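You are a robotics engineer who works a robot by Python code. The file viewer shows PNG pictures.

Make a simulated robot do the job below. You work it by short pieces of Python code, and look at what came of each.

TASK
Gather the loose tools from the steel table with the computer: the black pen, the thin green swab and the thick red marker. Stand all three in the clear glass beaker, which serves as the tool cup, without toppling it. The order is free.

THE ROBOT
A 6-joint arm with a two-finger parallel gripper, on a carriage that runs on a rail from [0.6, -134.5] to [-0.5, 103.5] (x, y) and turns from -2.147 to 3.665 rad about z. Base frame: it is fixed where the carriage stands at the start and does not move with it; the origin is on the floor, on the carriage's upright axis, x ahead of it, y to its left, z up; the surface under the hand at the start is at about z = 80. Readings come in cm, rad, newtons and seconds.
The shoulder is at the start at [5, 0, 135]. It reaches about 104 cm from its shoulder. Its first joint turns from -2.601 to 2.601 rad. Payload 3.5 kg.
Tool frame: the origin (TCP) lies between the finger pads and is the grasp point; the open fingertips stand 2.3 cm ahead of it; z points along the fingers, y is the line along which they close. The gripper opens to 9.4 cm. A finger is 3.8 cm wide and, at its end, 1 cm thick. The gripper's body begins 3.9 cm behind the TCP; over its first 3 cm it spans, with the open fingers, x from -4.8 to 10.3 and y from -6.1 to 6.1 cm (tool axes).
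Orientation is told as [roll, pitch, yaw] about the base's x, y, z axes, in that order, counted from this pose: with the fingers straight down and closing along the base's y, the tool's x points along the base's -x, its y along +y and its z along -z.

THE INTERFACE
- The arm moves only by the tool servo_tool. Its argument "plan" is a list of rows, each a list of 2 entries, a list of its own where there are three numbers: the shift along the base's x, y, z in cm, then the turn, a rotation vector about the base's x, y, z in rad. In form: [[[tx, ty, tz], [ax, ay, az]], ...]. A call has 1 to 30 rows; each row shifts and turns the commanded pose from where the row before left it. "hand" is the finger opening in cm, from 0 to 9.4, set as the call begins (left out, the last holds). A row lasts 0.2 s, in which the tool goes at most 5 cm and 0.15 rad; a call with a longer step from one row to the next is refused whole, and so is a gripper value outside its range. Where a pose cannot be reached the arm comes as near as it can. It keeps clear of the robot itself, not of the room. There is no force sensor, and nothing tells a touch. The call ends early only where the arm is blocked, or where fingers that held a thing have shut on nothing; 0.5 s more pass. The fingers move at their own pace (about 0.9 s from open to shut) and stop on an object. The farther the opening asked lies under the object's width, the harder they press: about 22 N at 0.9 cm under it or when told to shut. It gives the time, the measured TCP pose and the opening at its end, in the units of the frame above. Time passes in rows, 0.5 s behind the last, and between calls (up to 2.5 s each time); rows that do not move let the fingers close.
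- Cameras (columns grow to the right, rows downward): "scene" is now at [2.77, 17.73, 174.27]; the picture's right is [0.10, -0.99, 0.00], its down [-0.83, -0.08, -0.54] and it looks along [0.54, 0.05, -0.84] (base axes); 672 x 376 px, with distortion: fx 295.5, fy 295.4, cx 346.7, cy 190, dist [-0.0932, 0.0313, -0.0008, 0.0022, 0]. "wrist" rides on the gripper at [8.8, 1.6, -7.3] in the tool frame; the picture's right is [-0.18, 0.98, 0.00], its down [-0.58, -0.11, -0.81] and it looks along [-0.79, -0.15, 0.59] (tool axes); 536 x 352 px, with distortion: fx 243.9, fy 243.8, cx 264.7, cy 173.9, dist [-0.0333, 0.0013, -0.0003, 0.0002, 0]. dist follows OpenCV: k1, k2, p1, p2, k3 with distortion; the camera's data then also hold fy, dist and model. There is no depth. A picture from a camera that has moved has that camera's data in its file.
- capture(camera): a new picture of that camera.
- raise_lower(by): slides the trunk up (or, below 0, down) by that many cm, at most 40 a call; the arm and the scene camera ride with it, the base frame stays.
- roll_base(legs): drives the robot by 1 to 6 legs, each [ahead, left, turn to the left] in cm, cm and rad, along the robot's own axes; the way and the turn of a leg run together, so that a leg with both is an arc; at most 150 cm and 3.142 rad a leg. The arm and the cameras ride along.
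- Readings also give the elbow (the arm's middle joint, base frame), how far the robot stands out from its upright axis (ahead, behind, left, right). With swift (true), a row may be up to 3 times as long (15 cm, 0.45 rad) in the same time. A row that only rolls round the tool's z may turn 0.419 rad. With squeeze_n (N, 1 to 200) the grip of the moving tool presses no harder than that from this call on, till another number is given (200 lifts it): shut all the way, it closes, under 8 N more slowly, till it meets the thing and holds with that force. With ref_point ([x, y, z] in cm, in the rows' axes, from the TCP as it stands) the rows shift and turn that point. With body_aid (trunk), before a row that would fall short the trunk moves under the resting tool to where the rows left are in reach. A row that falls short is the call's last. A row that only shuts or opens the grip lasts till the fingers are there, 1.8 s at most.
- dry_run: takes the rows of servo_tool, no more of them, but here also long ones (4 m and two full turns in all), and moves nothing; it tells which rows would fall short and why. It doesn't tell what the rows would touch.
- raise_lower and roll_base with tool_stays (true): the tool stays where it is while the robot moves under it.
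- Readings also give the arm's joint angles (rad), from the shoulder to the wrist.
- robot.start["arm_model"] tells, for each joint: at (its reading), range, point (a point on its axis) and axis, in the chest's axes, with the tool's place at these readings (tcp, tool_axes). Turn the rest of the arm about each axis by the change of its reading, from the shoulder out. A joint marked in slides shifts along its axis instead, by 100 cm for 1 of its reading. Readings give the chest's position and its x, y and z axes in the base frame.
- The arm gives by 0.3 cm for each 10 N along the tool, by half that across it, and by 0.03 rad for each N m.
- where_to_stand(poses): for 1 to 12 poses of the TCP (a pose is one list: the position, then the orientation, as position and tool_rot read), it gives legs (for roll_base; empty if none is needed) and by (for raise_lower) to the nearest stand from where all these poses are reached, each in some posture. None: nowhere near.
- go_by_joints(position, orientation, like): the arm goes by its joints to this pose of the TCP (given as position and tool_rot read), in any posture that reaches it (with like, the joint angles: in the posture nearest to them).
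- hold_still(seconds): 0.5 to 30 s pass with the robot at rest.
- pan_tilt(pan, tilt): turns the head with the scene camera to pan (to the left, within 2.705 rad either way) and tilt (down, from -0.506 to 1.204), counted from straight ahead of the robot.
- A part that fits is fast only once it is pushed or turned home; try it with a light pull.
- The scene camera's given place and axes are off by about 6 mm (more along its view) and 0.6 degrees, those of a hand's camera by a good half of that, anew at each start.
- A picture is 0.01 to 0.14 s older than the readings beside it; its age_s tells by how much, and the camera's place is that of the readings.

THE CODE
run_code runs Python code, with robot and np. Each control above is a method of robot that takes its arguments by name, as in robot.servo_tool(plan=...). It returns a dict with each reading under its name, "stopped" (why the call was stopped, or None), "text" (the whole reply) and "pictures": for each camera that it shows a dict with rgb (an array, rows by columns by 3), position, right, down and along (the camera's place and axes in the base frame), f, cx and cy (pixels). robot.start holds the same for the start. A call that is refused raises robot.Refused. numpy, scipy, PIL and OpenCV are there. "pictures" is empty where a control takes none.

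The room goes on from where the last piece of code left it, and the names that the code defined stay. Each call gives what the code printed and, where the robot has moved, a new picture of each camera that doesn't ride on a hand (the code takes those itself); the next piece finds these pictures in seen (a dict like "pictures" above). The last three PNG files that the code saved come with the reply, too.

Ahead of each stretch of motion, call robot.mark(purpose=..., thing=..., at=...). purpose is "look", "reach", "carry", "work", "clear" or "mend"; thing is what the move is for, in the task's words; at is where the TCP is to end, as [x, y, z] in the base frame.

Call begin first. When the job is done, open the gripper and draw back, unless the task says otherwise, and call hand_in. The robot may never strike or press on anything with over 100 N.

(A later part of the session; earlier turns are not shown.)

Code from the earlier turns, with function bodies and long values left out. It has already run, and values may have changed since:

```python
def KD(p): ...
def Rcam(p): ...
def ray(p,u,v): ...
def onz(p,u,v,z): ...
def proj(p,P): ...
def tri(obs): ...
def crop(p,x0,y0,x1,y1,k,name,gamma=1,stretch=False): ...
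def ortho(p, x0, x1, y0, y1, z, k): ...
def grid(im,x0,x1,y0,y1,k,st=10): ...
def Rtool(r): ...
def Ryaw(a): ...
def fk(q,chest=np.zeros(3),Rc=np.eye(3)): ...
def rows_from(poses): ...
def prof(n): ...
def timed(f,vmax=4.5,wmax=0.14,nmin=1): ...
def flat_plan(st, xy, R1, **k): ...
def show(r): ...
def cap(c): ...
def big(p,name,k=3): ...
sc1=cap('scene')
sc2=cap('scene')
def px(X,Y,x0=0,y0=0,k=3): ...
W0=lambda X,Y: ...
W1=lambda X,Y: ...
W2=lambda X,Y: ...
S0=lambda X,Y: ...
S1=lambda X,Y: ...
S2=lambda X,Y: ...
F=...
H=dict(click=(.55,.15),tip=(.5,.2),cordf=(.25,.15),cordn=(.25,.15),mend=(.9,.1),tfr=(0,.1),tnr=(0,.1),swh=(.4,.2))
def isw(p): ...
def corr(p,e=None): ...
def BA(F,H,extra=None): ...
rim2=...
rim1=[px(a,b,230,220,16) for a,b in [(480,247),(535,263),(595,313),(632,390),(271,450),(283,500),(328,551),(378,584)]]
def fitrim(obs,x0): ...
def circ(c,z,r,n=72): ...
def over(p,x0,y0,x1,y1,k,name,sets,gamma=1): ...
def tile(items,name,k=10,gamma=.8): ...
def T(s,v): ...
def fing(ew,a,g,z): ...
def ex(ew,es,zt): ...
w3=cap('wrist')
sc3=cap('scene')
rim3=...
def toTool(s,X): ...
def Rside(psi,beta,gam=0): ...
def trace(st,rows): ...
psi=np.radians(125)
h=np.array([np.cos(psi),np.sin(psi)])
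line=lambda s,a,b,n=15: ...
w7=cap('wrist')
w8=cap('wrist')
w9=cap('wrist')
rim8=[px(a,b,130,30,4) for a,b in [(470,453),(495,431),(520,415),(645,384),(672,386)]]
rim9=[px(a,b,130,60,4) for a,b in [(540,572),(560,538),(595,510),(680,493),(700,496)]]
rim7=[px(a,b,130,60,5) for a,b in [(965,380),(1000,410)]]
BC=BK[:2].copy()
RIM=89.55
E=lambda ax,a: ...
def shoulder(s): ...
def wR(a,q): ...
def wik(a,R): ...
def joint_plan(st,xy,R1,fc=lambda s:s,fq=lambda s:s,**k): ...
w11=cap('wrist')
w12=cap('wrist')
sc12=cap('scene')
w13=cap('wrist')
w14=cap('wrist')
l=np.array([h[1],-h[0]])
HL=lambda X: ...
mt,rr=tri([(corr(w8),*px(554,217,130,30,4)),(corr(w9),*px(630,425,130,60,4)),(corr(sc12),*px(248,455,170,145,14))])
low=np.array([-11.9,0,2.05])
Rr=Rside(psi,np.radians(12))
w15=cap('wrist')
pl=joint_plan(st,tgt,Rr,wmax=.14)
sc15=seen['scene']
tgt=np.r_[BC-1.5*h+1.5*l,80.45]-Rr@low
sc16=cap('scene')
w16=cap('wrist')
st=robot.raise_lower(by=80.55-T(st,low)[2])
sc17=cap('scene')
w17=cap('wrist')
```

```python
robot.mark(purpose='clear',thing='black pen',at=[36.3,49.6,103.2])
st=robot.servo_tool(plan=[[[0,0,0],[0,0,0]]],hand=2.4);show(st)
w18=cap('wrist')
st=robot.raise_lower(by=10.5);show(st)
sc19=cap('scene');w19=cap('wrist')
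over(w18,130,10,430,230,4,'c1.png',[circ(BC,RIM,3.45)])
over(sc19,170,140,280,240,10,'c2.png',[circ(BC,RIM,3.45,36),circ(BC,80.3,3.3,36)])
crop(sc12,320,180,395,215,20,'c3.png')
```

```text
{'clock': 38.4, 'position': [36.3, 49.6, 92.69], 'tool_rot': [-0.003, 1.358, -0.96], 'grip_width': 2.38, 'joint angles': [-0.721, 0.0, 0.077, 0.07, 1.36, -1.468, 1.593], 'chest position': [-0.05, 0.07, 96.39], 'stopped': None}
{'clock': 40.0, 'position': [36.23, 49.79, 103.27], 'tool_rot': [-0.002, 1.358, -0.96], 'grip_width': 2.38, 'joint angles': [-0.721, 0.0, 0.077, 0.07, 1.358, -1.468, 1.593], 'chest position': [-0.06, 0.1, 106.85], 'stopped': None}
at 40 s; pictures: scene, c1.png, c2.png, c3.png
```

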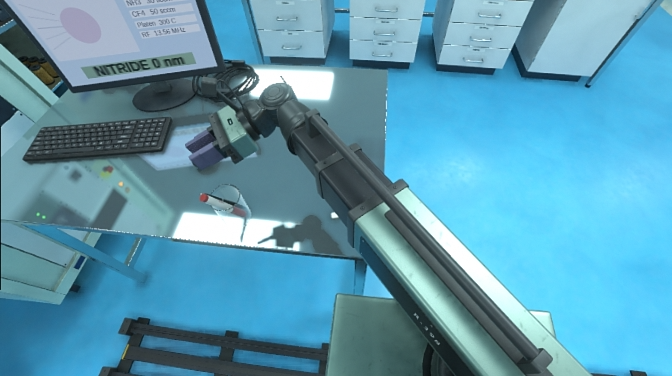

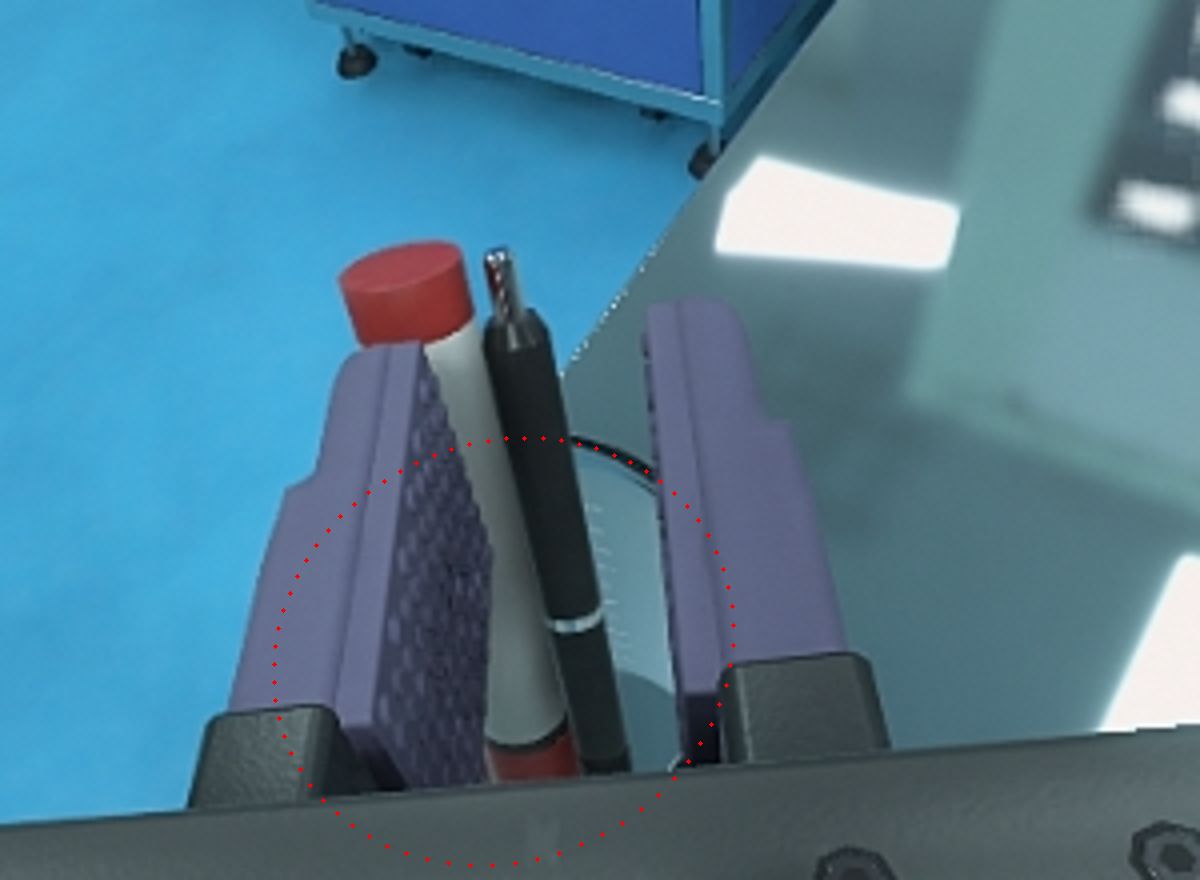

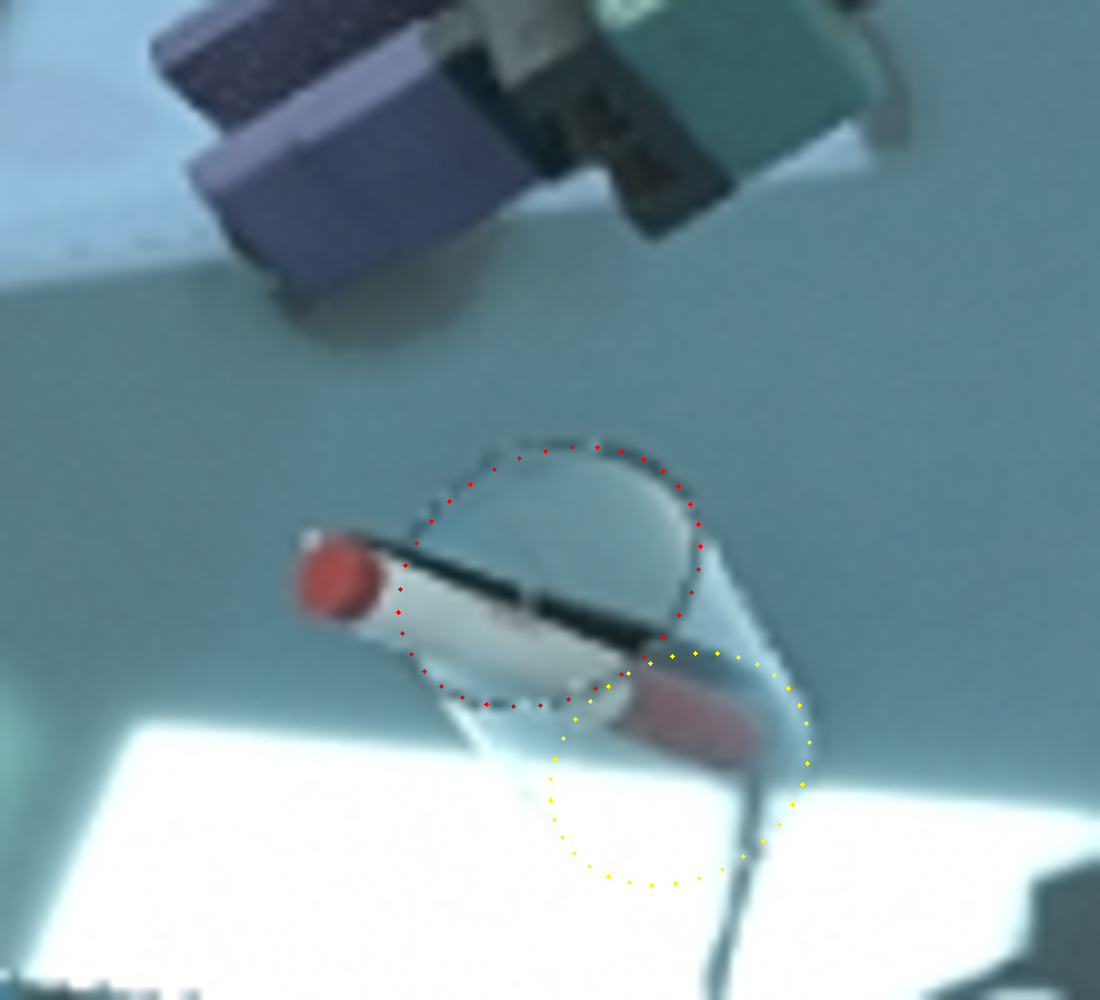

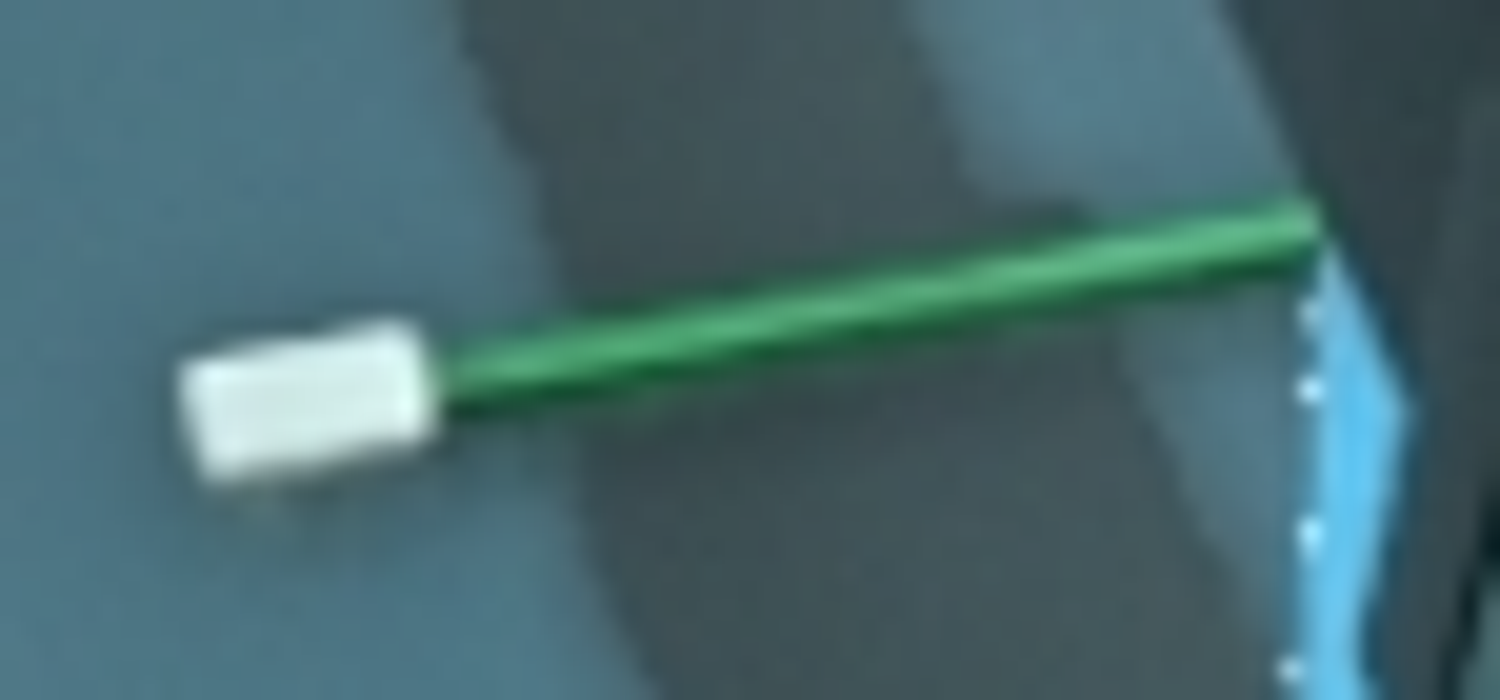

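```python
F['mend'].append((w3,*px(535,217,k=2)))
F['mtop']=[(w8,*px(554,217,130,30,4)),(w9,*px(630,425,130,60,4)),(sc12,*px(248,455,170,145,14)),(w17,*px(414,185,130,30,4))]
F['ring']=[(w12,*px(741,104)),(w13,*px(657,738,170,50,6))];H['ring']=(1.05,.15)
F['swh'].append((sc12,*px(303,398,320,180,20)))
F['cordn'].append((w11,*px(1548,760)))
EW2,ES2,ZT2,P2=BA(F,H,ex)
print('marker dia',np.linalg.norm(onz(corr(w3),*px(497,226,k=2),80.9)-onz(corr(w3),*px(573,212,k=2),80.9)))
EW,ES=EW2,ES2
BK=fitrim([(sc3,rim3),(sc2,rim2[:-1]),(sc1,rim1),(w8,rim8),(w9,rim9),(w7,rim7)],[35,49,90,3.7])
sa,sb,se=[onz(corr(sc12),*px(X,Y,320,180,20),z) for X,Y,z in [(196,420,80.45),(424,378,80.45),(1318,232,80.3)]];print(sa,sb,se,np.linalg.norm(se-sa))
d=(se-sa);d[2]=0;d/=np.linalg.norm(d);yaw=np.arctan2(d[1],d[0]);g=sa+1.2*d;print(g,yaw)
pl=joint_plan(st,g,Ryaw(yaw),wmax=.14);print(len(pl),robot.dry_run(plan=pl)['text'])
print([p.round(0).tolist() for p,R in trace(st,pl)])
crop(sc15,320,195,395,235,16,'c1.png')
```

```text
ew [-0.098  0.287  0.496  0.003 -0.002 -0.009] 
es [-3.450e-01  3.200e-01  1.036e+00  0.000e+00 -1.100e-02  1.000e-03] 
zt 80.06 +- 0.1 cost 24.515247100122277
click [79.79 31.12 80.77] [0.05 0.05 0.09] [(0.1, 0.3), (0.2, -0.8), (0.3, 0.2), (-0.1, -0.1), (-0.1, -0.2)]
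tip [83.82 44.6  80.66] [0.07 0.1  0.11] [(0.4, 0.2), (-0.4, -0.4), (0.7, 0.2), (0.3, -0.5), (-0.1, -0.4)]
cordf [90.86 51.83 80.39] [0.1  0.12 0.13] [(0.2, 0.4), (0.1, 0.0), (0.1, 0.4), (-0.0, -0.2)]
cordn [62.58 64.63 80.49] [0.08 0.09 0.1 ] [(-0.1, -0.3), (0.3, 0.1), (-0.0, -0.1), (0.1, 0.6), (-0.2, -0.4)]
mend [65.27 40.42 80.75] [0.09 0.04 0.13] [(-0.4, -0.0), (-0.5, -0.3), (0.1, -0.0), (-0.1, 0.1), (0.4, 0.4)]
tfr [98.2  13.96 80.07] [0.21 0.13 0.12] [(0.1, 0.3), (-0.1, -0.1), (-0.1, -0.1), (-0.1, 0.5)]
tnr [27.08 13.58 80.07] [0.19 0.22 0.14] [(0.0, -0.2), (-0.0, 0.1)]
mon [80.29 67.99 91.09] [0.3  0.35 0.41] [(-0.1, -0.0), (-0.1, -0.1)]
swh [37.23 25.01 80.48] [0.19 0.17 0.22] [(-0.1, -0.1), (-0.1, -0.2), (0.2, 0.2)]
mtop [31.97 52.78 92.94] [0.08 0.1  0.12] [(-0.7, -0.0), (-0.1, 0.6), (-0.1, 0.0), (1.5, -0.2)]
ring [79.3  28.47 81.  ] [0.05 0.06 0.1 ] [(0.3, -0.1), (-0.9, 0.2)]
marker dia 1.7466445710679552
[34.38 49.82 89.37  3.48] [ 0.08  0.02 -0.04  0.01 -0.06 -0.02  0.03 -0.01  0.02 -0.   -0.02  0.05
  0.06  0.21  0.05 -0.01  0.02  0.03  0.02  0.03  0.07  0.04 -0.05 -0.02
  0.   -0.01 -0.1  -0.17 -0.17  0.12 -0.09 -0.05 -0.06  0.14 -0.08 -0.05
 -0.03  0.02  0.02 -0.03  0.03  0.03 -0.01 -0.01  0.02 -0.01]
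[36.89326579 26.23555265 80.45      ] [37.70517868 23.72134183 80.45      ] [40.78548819 13.64661872 80.3       ] 13.177752189577117
[37.24772454 25.08909768 80.45      ] -1.2709406911026944
wrist [ 1.36 -1.47  1.59] [ 0.   -1.57  1.93] radius 40.8
14 every row is in reach
[[36.0, 49.0, 103.0], [36.0, 49.0, 102.0], [36.0, 47.0, 100.0], [35.0, 46.0, 98.0], [35.0, 44.0, 97.0], [35.0, 42.0, 95.0], [35.0, 39.0, 94.0], [36.0, 37.0, 92.0], [36.0, 35.0, 91.0], [36.0, 32.0, 91.0], [37.0, 29.0, 90.0], [37.0, 27.0, 90.0], [37.0, 26.0, 90.0], [37.0, 25.0, 90.0]]
at 40 s; pictures: scene, c1.png
```

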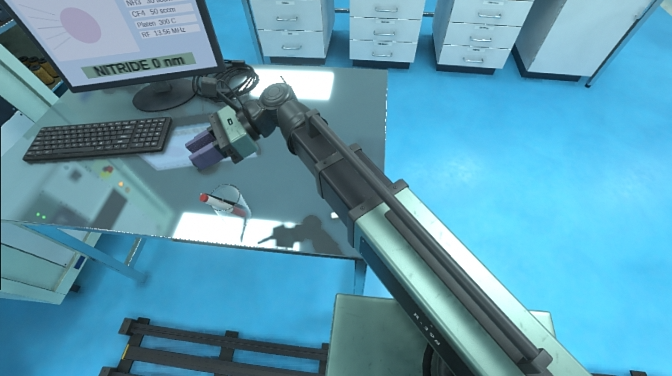

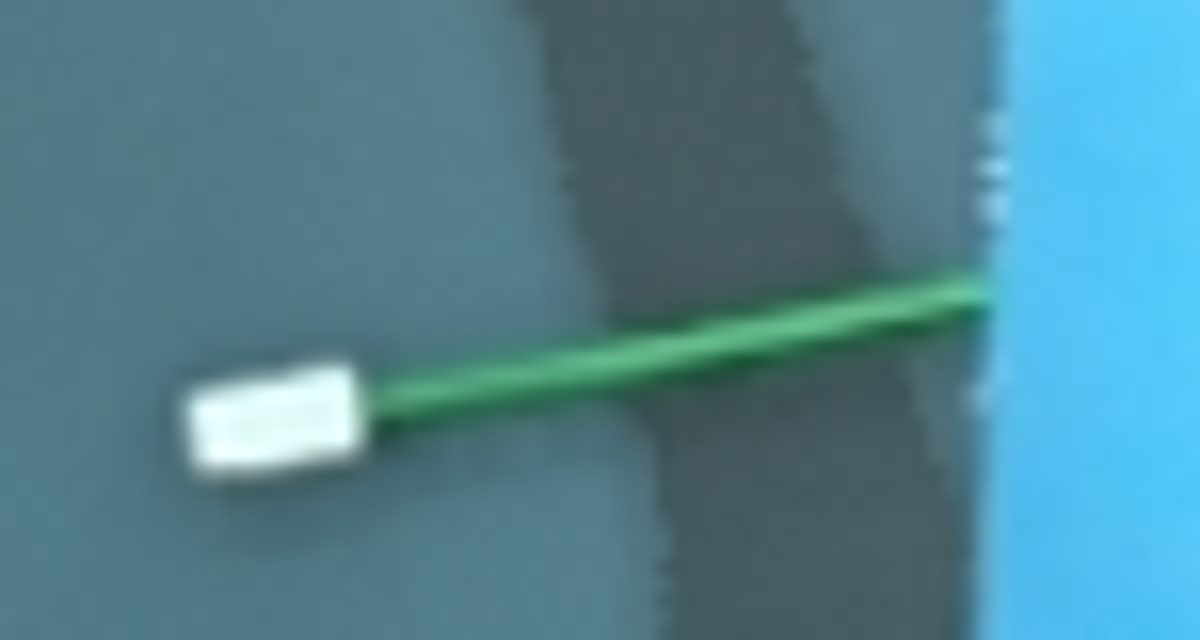

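```python
g=g+np.array([.15,.05,0])
robot.mark(purpose='reach',thing='thin green swab',at=[g[0],g[1],82.45])
st=robot.servo_tool(plan=joint_plan(st,g,Ryaw(yaw),wmax=.14),hand=3.8);show(st)
w20=cap('wrist');st20=st
over(w20,100,0,440,230,4,'c1.png',[np.array([sa,sb,se])])
```

```text
wrist [ 1.36 -1.47  1.59] [ 0.   -1.57  1.93] radius 41.0
{'clock': 43.3, 'position': [37.4, 25.12, 89.63], 'tool_rot': [-0.002, 0.007, -1.27], 'grip_width': 3.79, 'joint angles': [-0.654, 0.0, 0.007, 0.002, 0.009, -1.571, 1.927], 'chest position': [-0.01, 0.06, 106.76], 'stopped': None}
at 43 s; pictures: scene, c1.png
```

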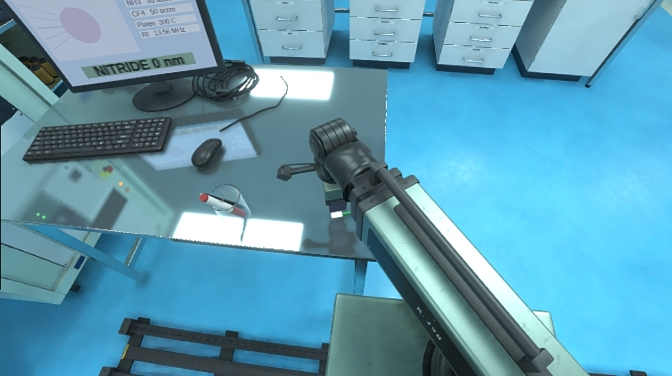

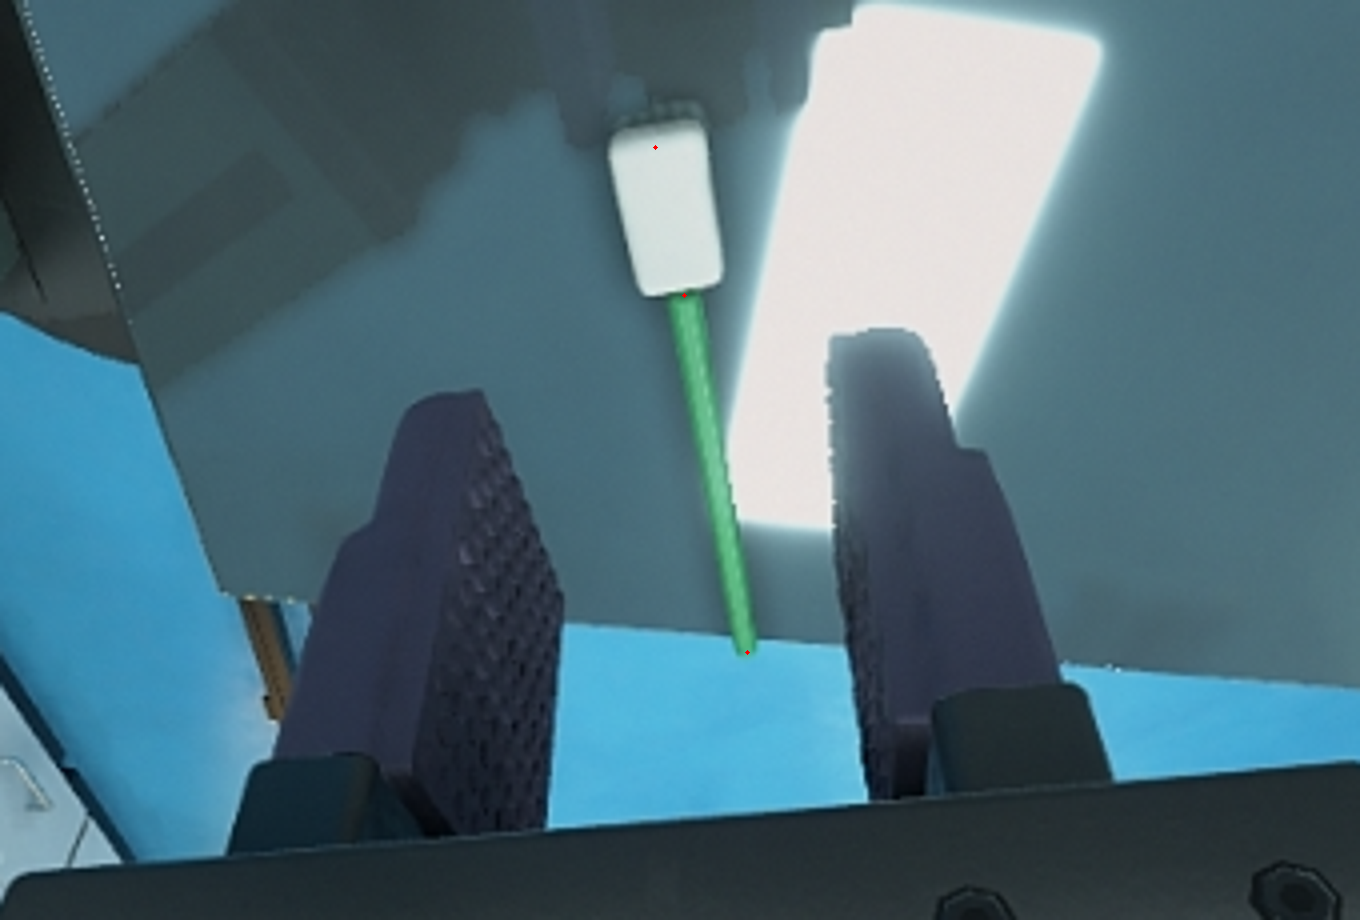

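```python
st=robot.raise_lower(by=82.45-st['position'][2]); show(st)
w21=cap('wrist');st21=st
over(w21,170,50,370,220,6,'c1.png',[np.array([sa,sb,se])],gamma=.8)
```

```text
{'clock': 44.5, 'position': [37.48, 24.96, 82.34], 'tool_rot': [0.0, 0.004, -1.269], 'grip_width': 3.76, 'joint angles': [-0.656, 0.0, 0.007, 0.002, 0.005, -1.569, 1.927], 'chest position': [-0.05, -0.06, 99.42], 'stopped': None}
at 44 s; pictures: scene, c1.png
```

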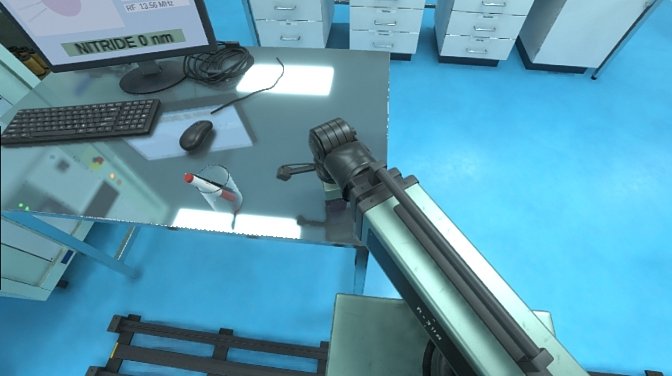

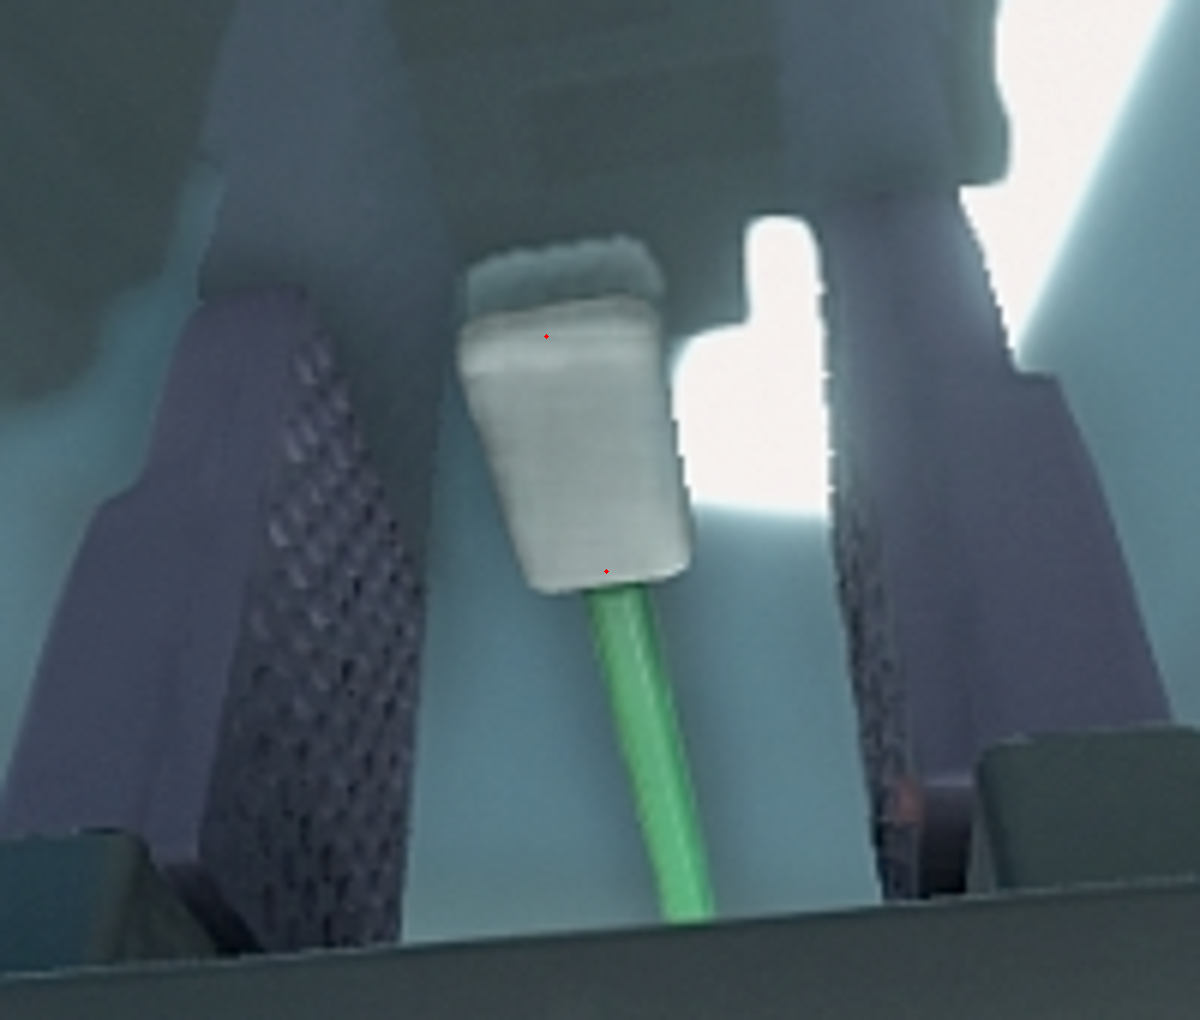

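```python
st=robot.servo_tool(plan=[[[0,0,0],[0,0,0]]],hand=0,squeeze_n=10); show(st)
w22=cap('wrist');st22=st
low=toTool(st,se);print(low);low[1]=0
Rr=Rside(psi,np.radians(10))
tgt=np.r_[BC-1.1*h-2.1*l,80.5]-Rr@low;print(tgt)
if .9<st['grip_width']<1.7:
    robot.mark(purpose='carry',thing='thin green swab',at=tgt.round(1).tolist())
    st=robot.raise_lower(by=11);show(st)
w23=cap('wrist');st23=st
tile([(w22,220,60,100,160),(w23,220,60,100,160)],'c1.png',k=7,gamma=.7)
pl=joint_plan(st,tgt,Rr,wmax=.13)
for p,R in trace(st,pl):
    e=p+R@low;print(p.round(1),e.round(1),round(np.linalg.norm(e[:2]-BC),1),round(np.linalg.norm(e-mt),1))
print(robot.dry_run(plan=pl)['text'])
```

```text
{'clock': 46.2, 'position': [37.36, 25.16, 82.29], 'tool_rot': [-0.002, 0.004, -1.269], 'grip_width': 1.57, 'joint angles': [-0.656, 0.0, 0.007, 0.002, 0.005, -1.569, 1.927], 'chest position': [-0.07, 0.05, 99.69], 'stopped': None}
[-12.01906532  -0.14763505   1.94223856]
[33.2230409  47.75377289 92.6737349 ]
{'clock': 47.8, 'position': [37.43, 24.99, 93.48], 'tool_rot': [-0.002, 0.004, -1.269], 'grip_width': 1.57, 'joint angles': [-0.656, 0.0, 0.007, 0.002, 0.005, -1.569, 1.927], 'chest position': [-0.07, 0.01, 110.54], 'stopped': None}
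wrist [ 0.   -1.57  1.92] [ 1.4  -1.46  1.59] radius 50.9
[37.3 25.6 93.5] [40.9 14.2 91.2] 36.1 39.6
[37.  26.8 93.6] [40.7 15.6 90.6] 34.7 38.2
[36.5 28.6 93.8] [40.3 17.8 89.8] 32.5 36.1
[35.8 31.  94.2] [39.8 20.7 88.9] 29.5 33.2
[35.2 33.2 94.9] [39.1 23.7 88.4] 26.4 30.2
[34.6 35.4 95.8] [38.4 26.7 88.2] 23.3 27.2
[34.1 37.5 96.9] [37.6 29.8 88.2] 20.2 24.1
[33.7 39.5 98.2] [36.8 32.8 88.6] 17.1 21.0
[33.3 41.4 99.7] [36.  35.7 89.2] 14.1 17.9
[ 33.1  43.1 101.3] [35.3 38.6 90.2] 11.2 14.8
[ 33.   44.6 103. ] [34.6 41.3 91.4] 8.4 11.8
[ 33.   46.  104.8] [34.  44.  92.9] 5.8 9.0
[ 33.   46.9 106.2] [33.6 45.8 94.1] 4.0 7.2
[ 33.2  47.5 107.2] [33.4 47.  95. ] 2.9 6.2
[ 33.2  47.8 107.7] [33.3 47.6 95.5] 2.4 5.9
every row is in reach
at 48 s; pictures: scene, c1.png
```

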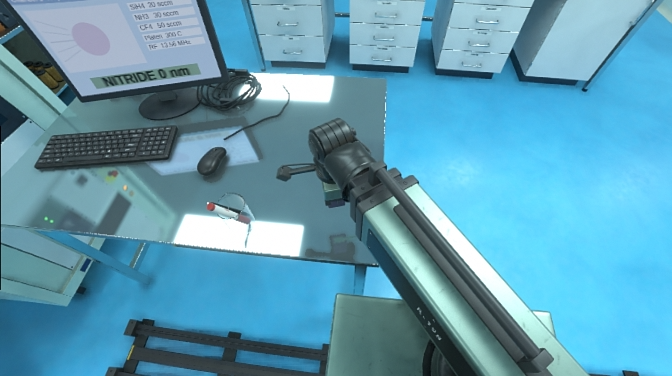

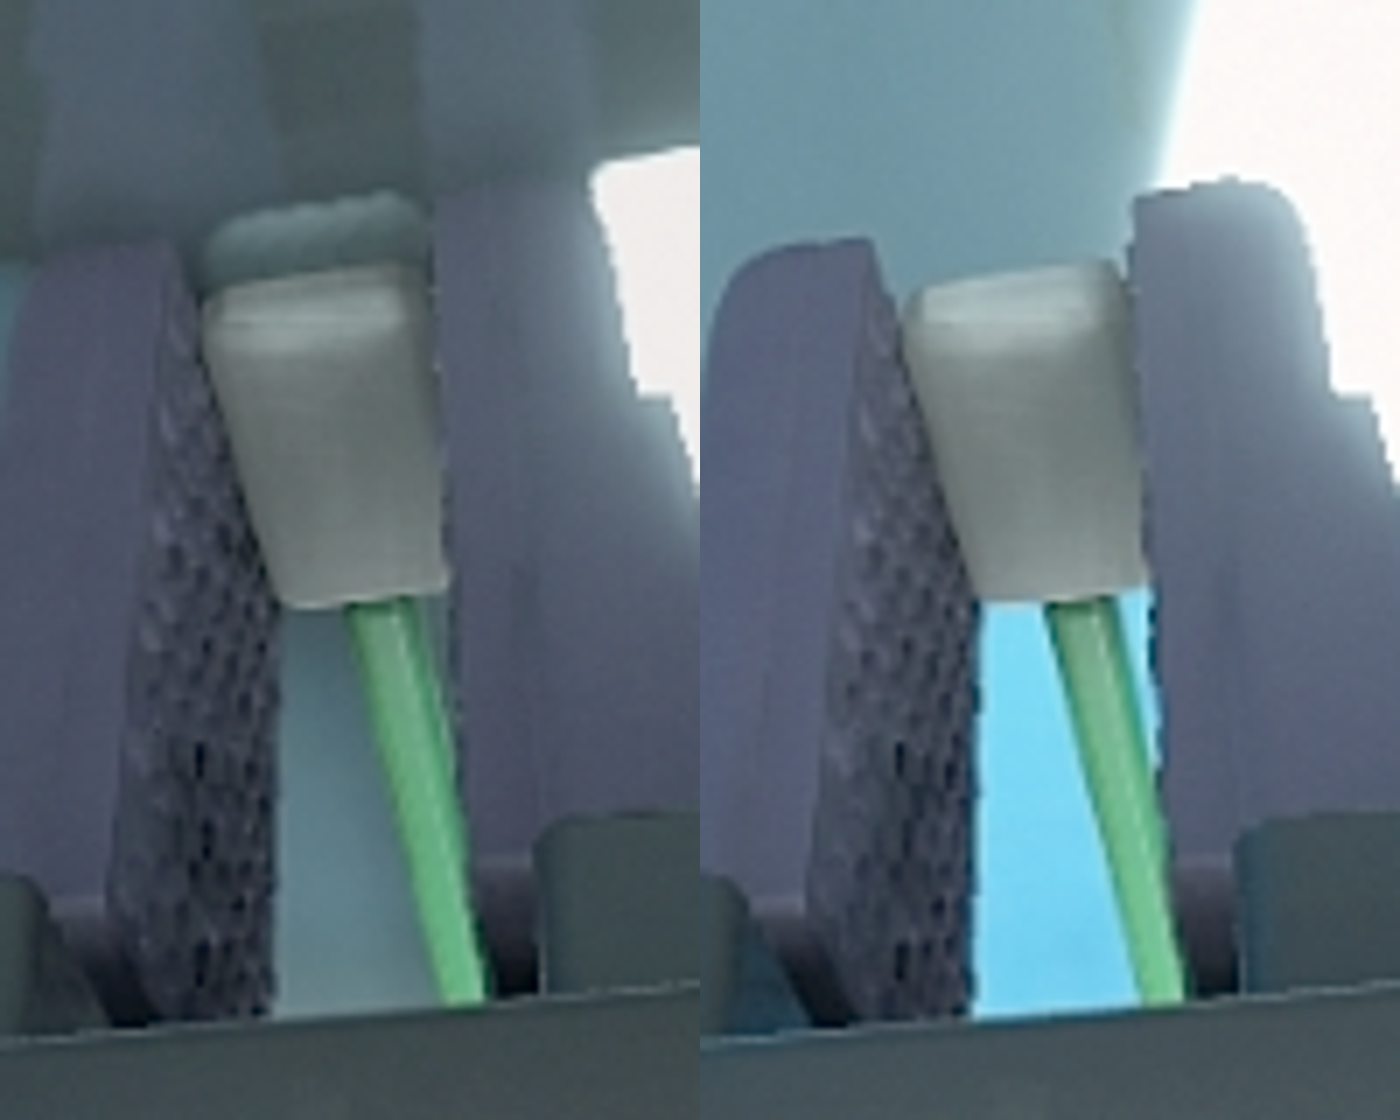

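```python
st=robot.servo_tool(plan=pl);show(st)
sc24=cap('scene');w24=cap('wrist');st24=st
over(sc24,170,130,280,240,11,'c1.png',[circ(BC,RIM,3.45,36),line(st,[1.2,0,2.0],low,8)])
over(w24,170,50,370,220,5,'c2.png',[circ(BC,RIM,3.45),line(st,[1.2,0,2.0],low,8),mt])
print(HL(T(st,low)))
```

```text
{'clock': 51.2, 'position': [33.19, 47.91, 107.62], 'tool_rot': [-0.002, 1.399, -0.961], 'grip_width': 1.56, 'joint angles': [-0.731, 0.0, 0.058, 0.052, 1.398, -1.452, 1.592], 'chest position': [-0.01, -0.03, 110.54], 'stopped': None}
[-0.92 -2.04 95.45]
at 51 s; pictures: scene, c1.png, c2.png
```

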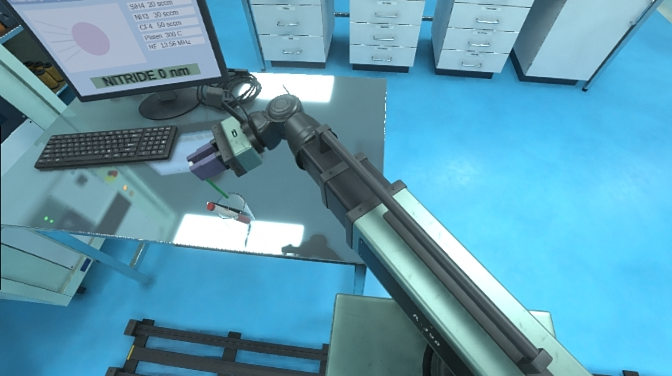

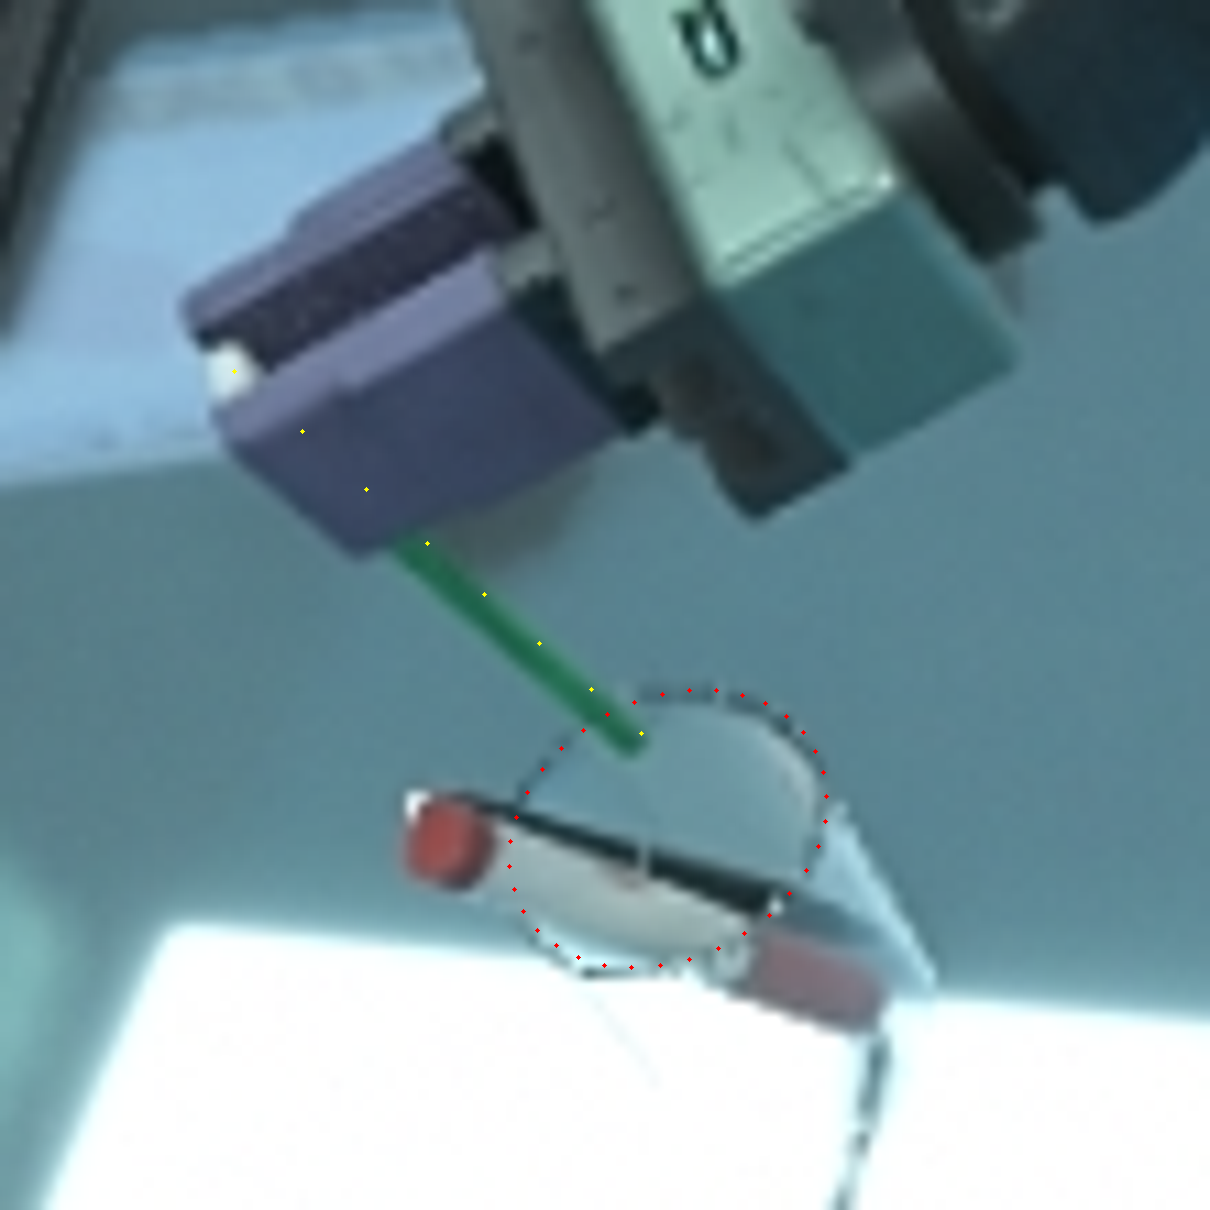

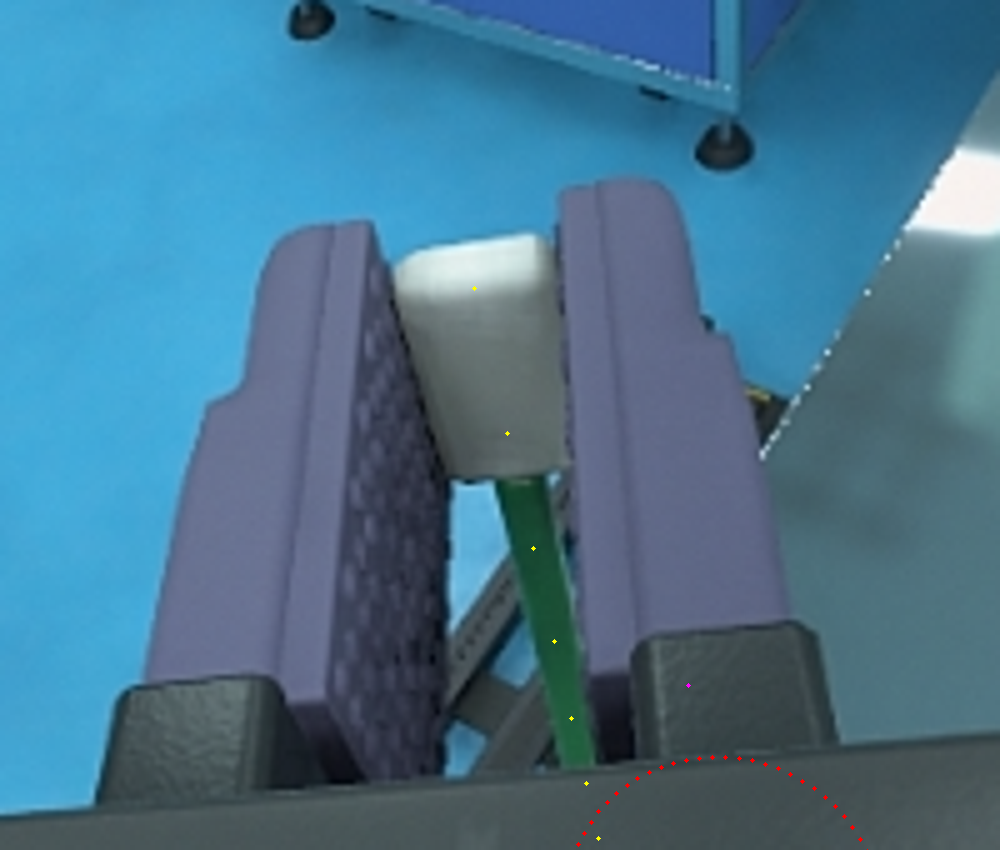

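```python
st=robot.raise_lower(by=80.58-T(st,low)[2]);show(st);print(HL(T(st,low)))
sc25=cap('scene');w25=cap('wrist');st25=st
over(sc25,160,105,290,225,9,'c1.png',[circ(BC,RIM,3.45,36),line(st,[1.2,0,2.0],low,8),circ(BC,80.3,3.3,36)])
over(w25,130,30,430,230,4,'c2.png',[circ(BC,RIM,3.45),mt])
```

```text
{'clock': 53.2, 'position': [33.11, 47.89, 92.58], 'tool_rot': [-0.003, 1.398, -0.964], 'grip_width': 1.56, 'joint angles': [-0.733, 0.0, 0.058, 0.052, 1.396, -1.452, 1.592], 'chest position': [0.07, 0.08, 95.59], 'stopped': None}
[-0.9  -2.12 80.41]
at 53 s; pictures: scene, c1.png, c2.png
```

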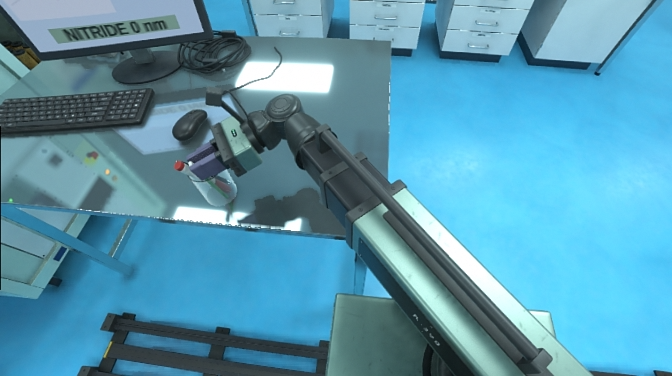

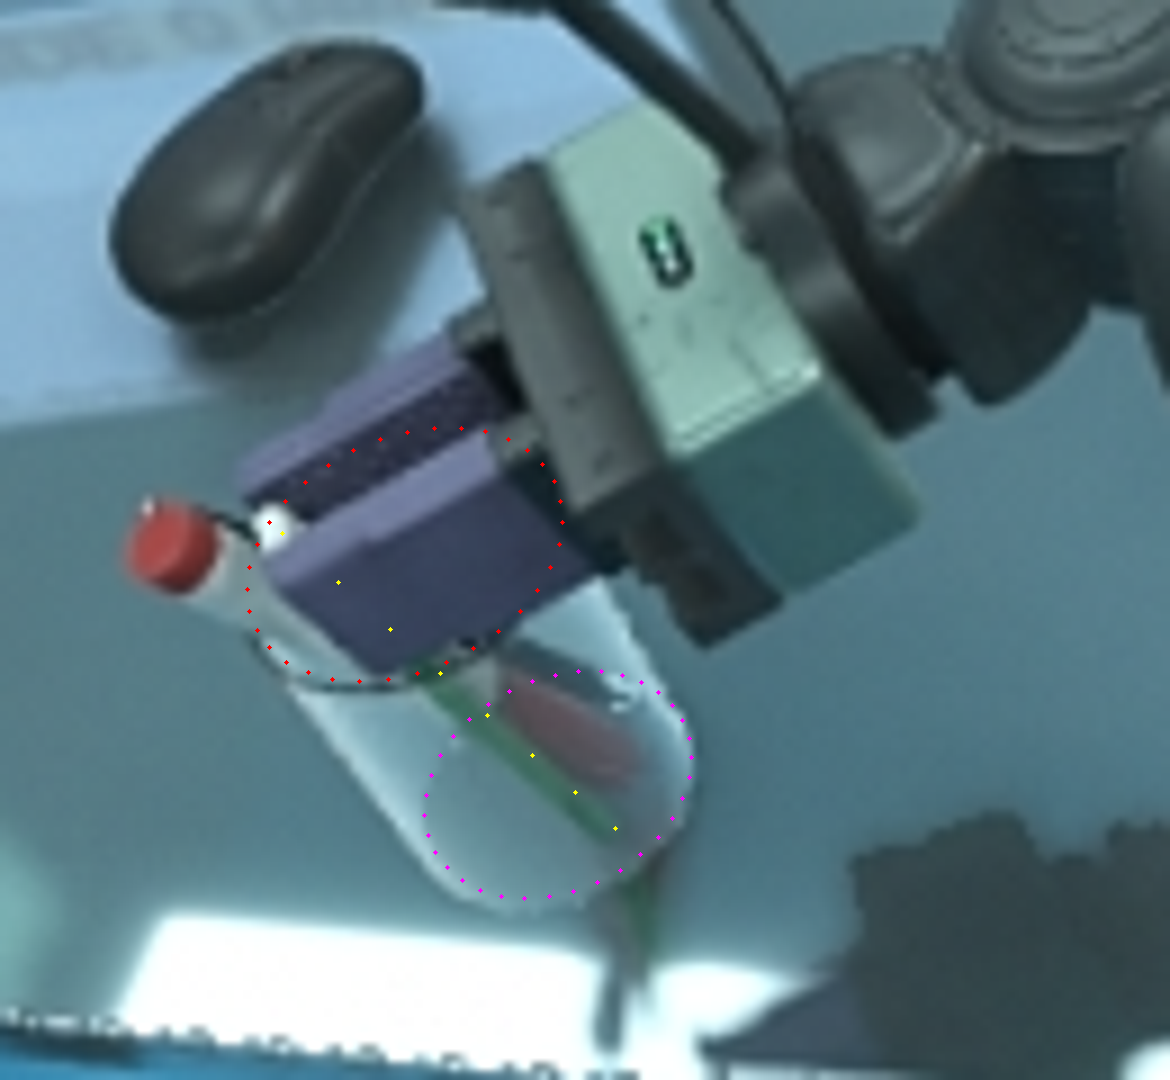

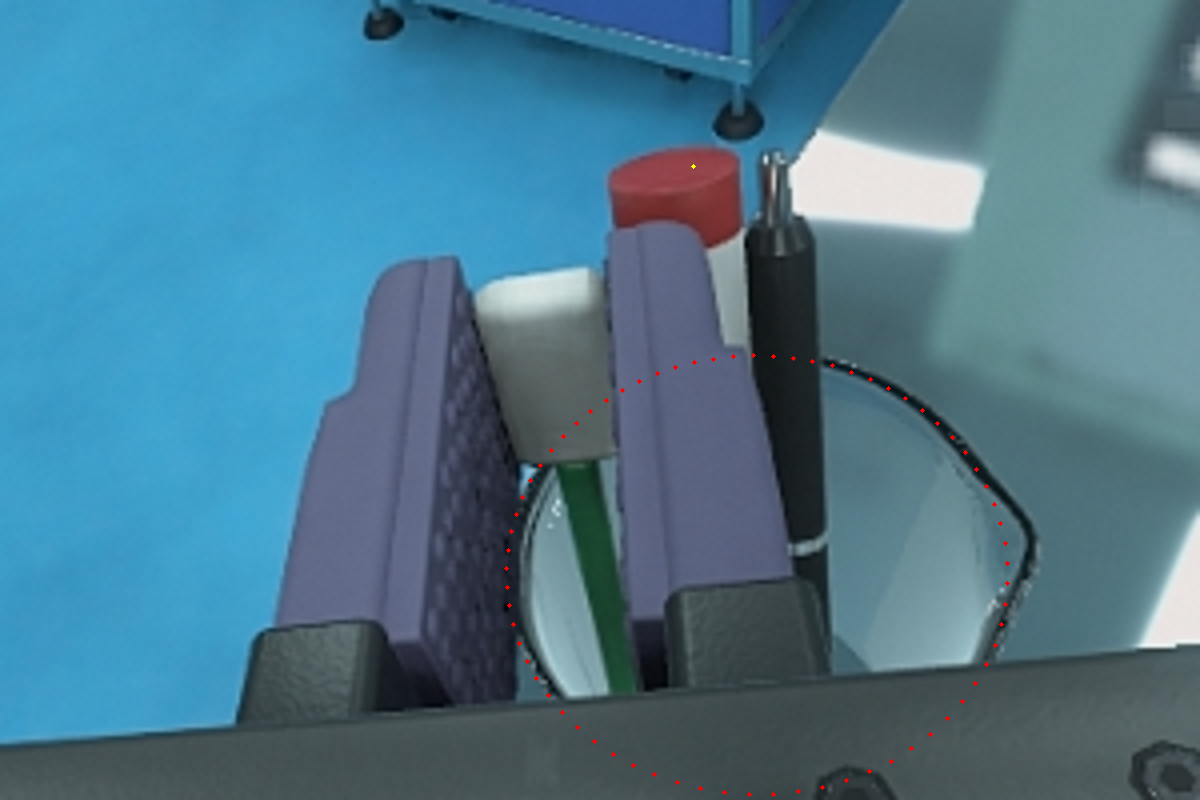

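```python
robot.mark(purpose='clear',thing='thin green swab',at=[33.1,47.9,104.6])
st=robot.servo_tool(plan=[[[0,0,0],[0,0,0]]],hand=3.2);show(st)
w26=cap('wrist')
st=robot.raise_lower(by=12);show(st)
sc27=cap('scene');w27=cap('wrist')
over(w26,130,10,430,230,4,'c1.png',[circ(BC,RIM,3.45)])
over(sc27,180,160,270,240,12,'c2.png',[circ(BC,RIM,3.45,36),circ(BC,80.3,3.3,36)])
crop(w27,130,60,430,230,4,'c3.png')
```

```text
{'clock': 53.9, 'position': [33.09, 47.97, 92.77], 'tool_rot': [-0.003, 1.398, -0.964], 'grip_width': 3.22, 'joint angles': [-0.733, 0.0, 0.058, 0.052, 1.398, -1.452, 1.592], 'chest position': [0.07, -0.09, 95.69], 'stopped': None}
{'clock': 55.6, 'position': [33.05, 47.86, 104.69], 'tool_rot': [-0.003, 1.399, -0.963], 'grip_width': 3.22, 'joint angles': [-0.733, 0.0, 0.058, 0.052, 1.396, -1.452, 1.592], 'chest position': [0.12, -0.01, 107.66], 'stopped': None}
at 56 s; pictures: scene, c1.png, c2.png, c3.png
```

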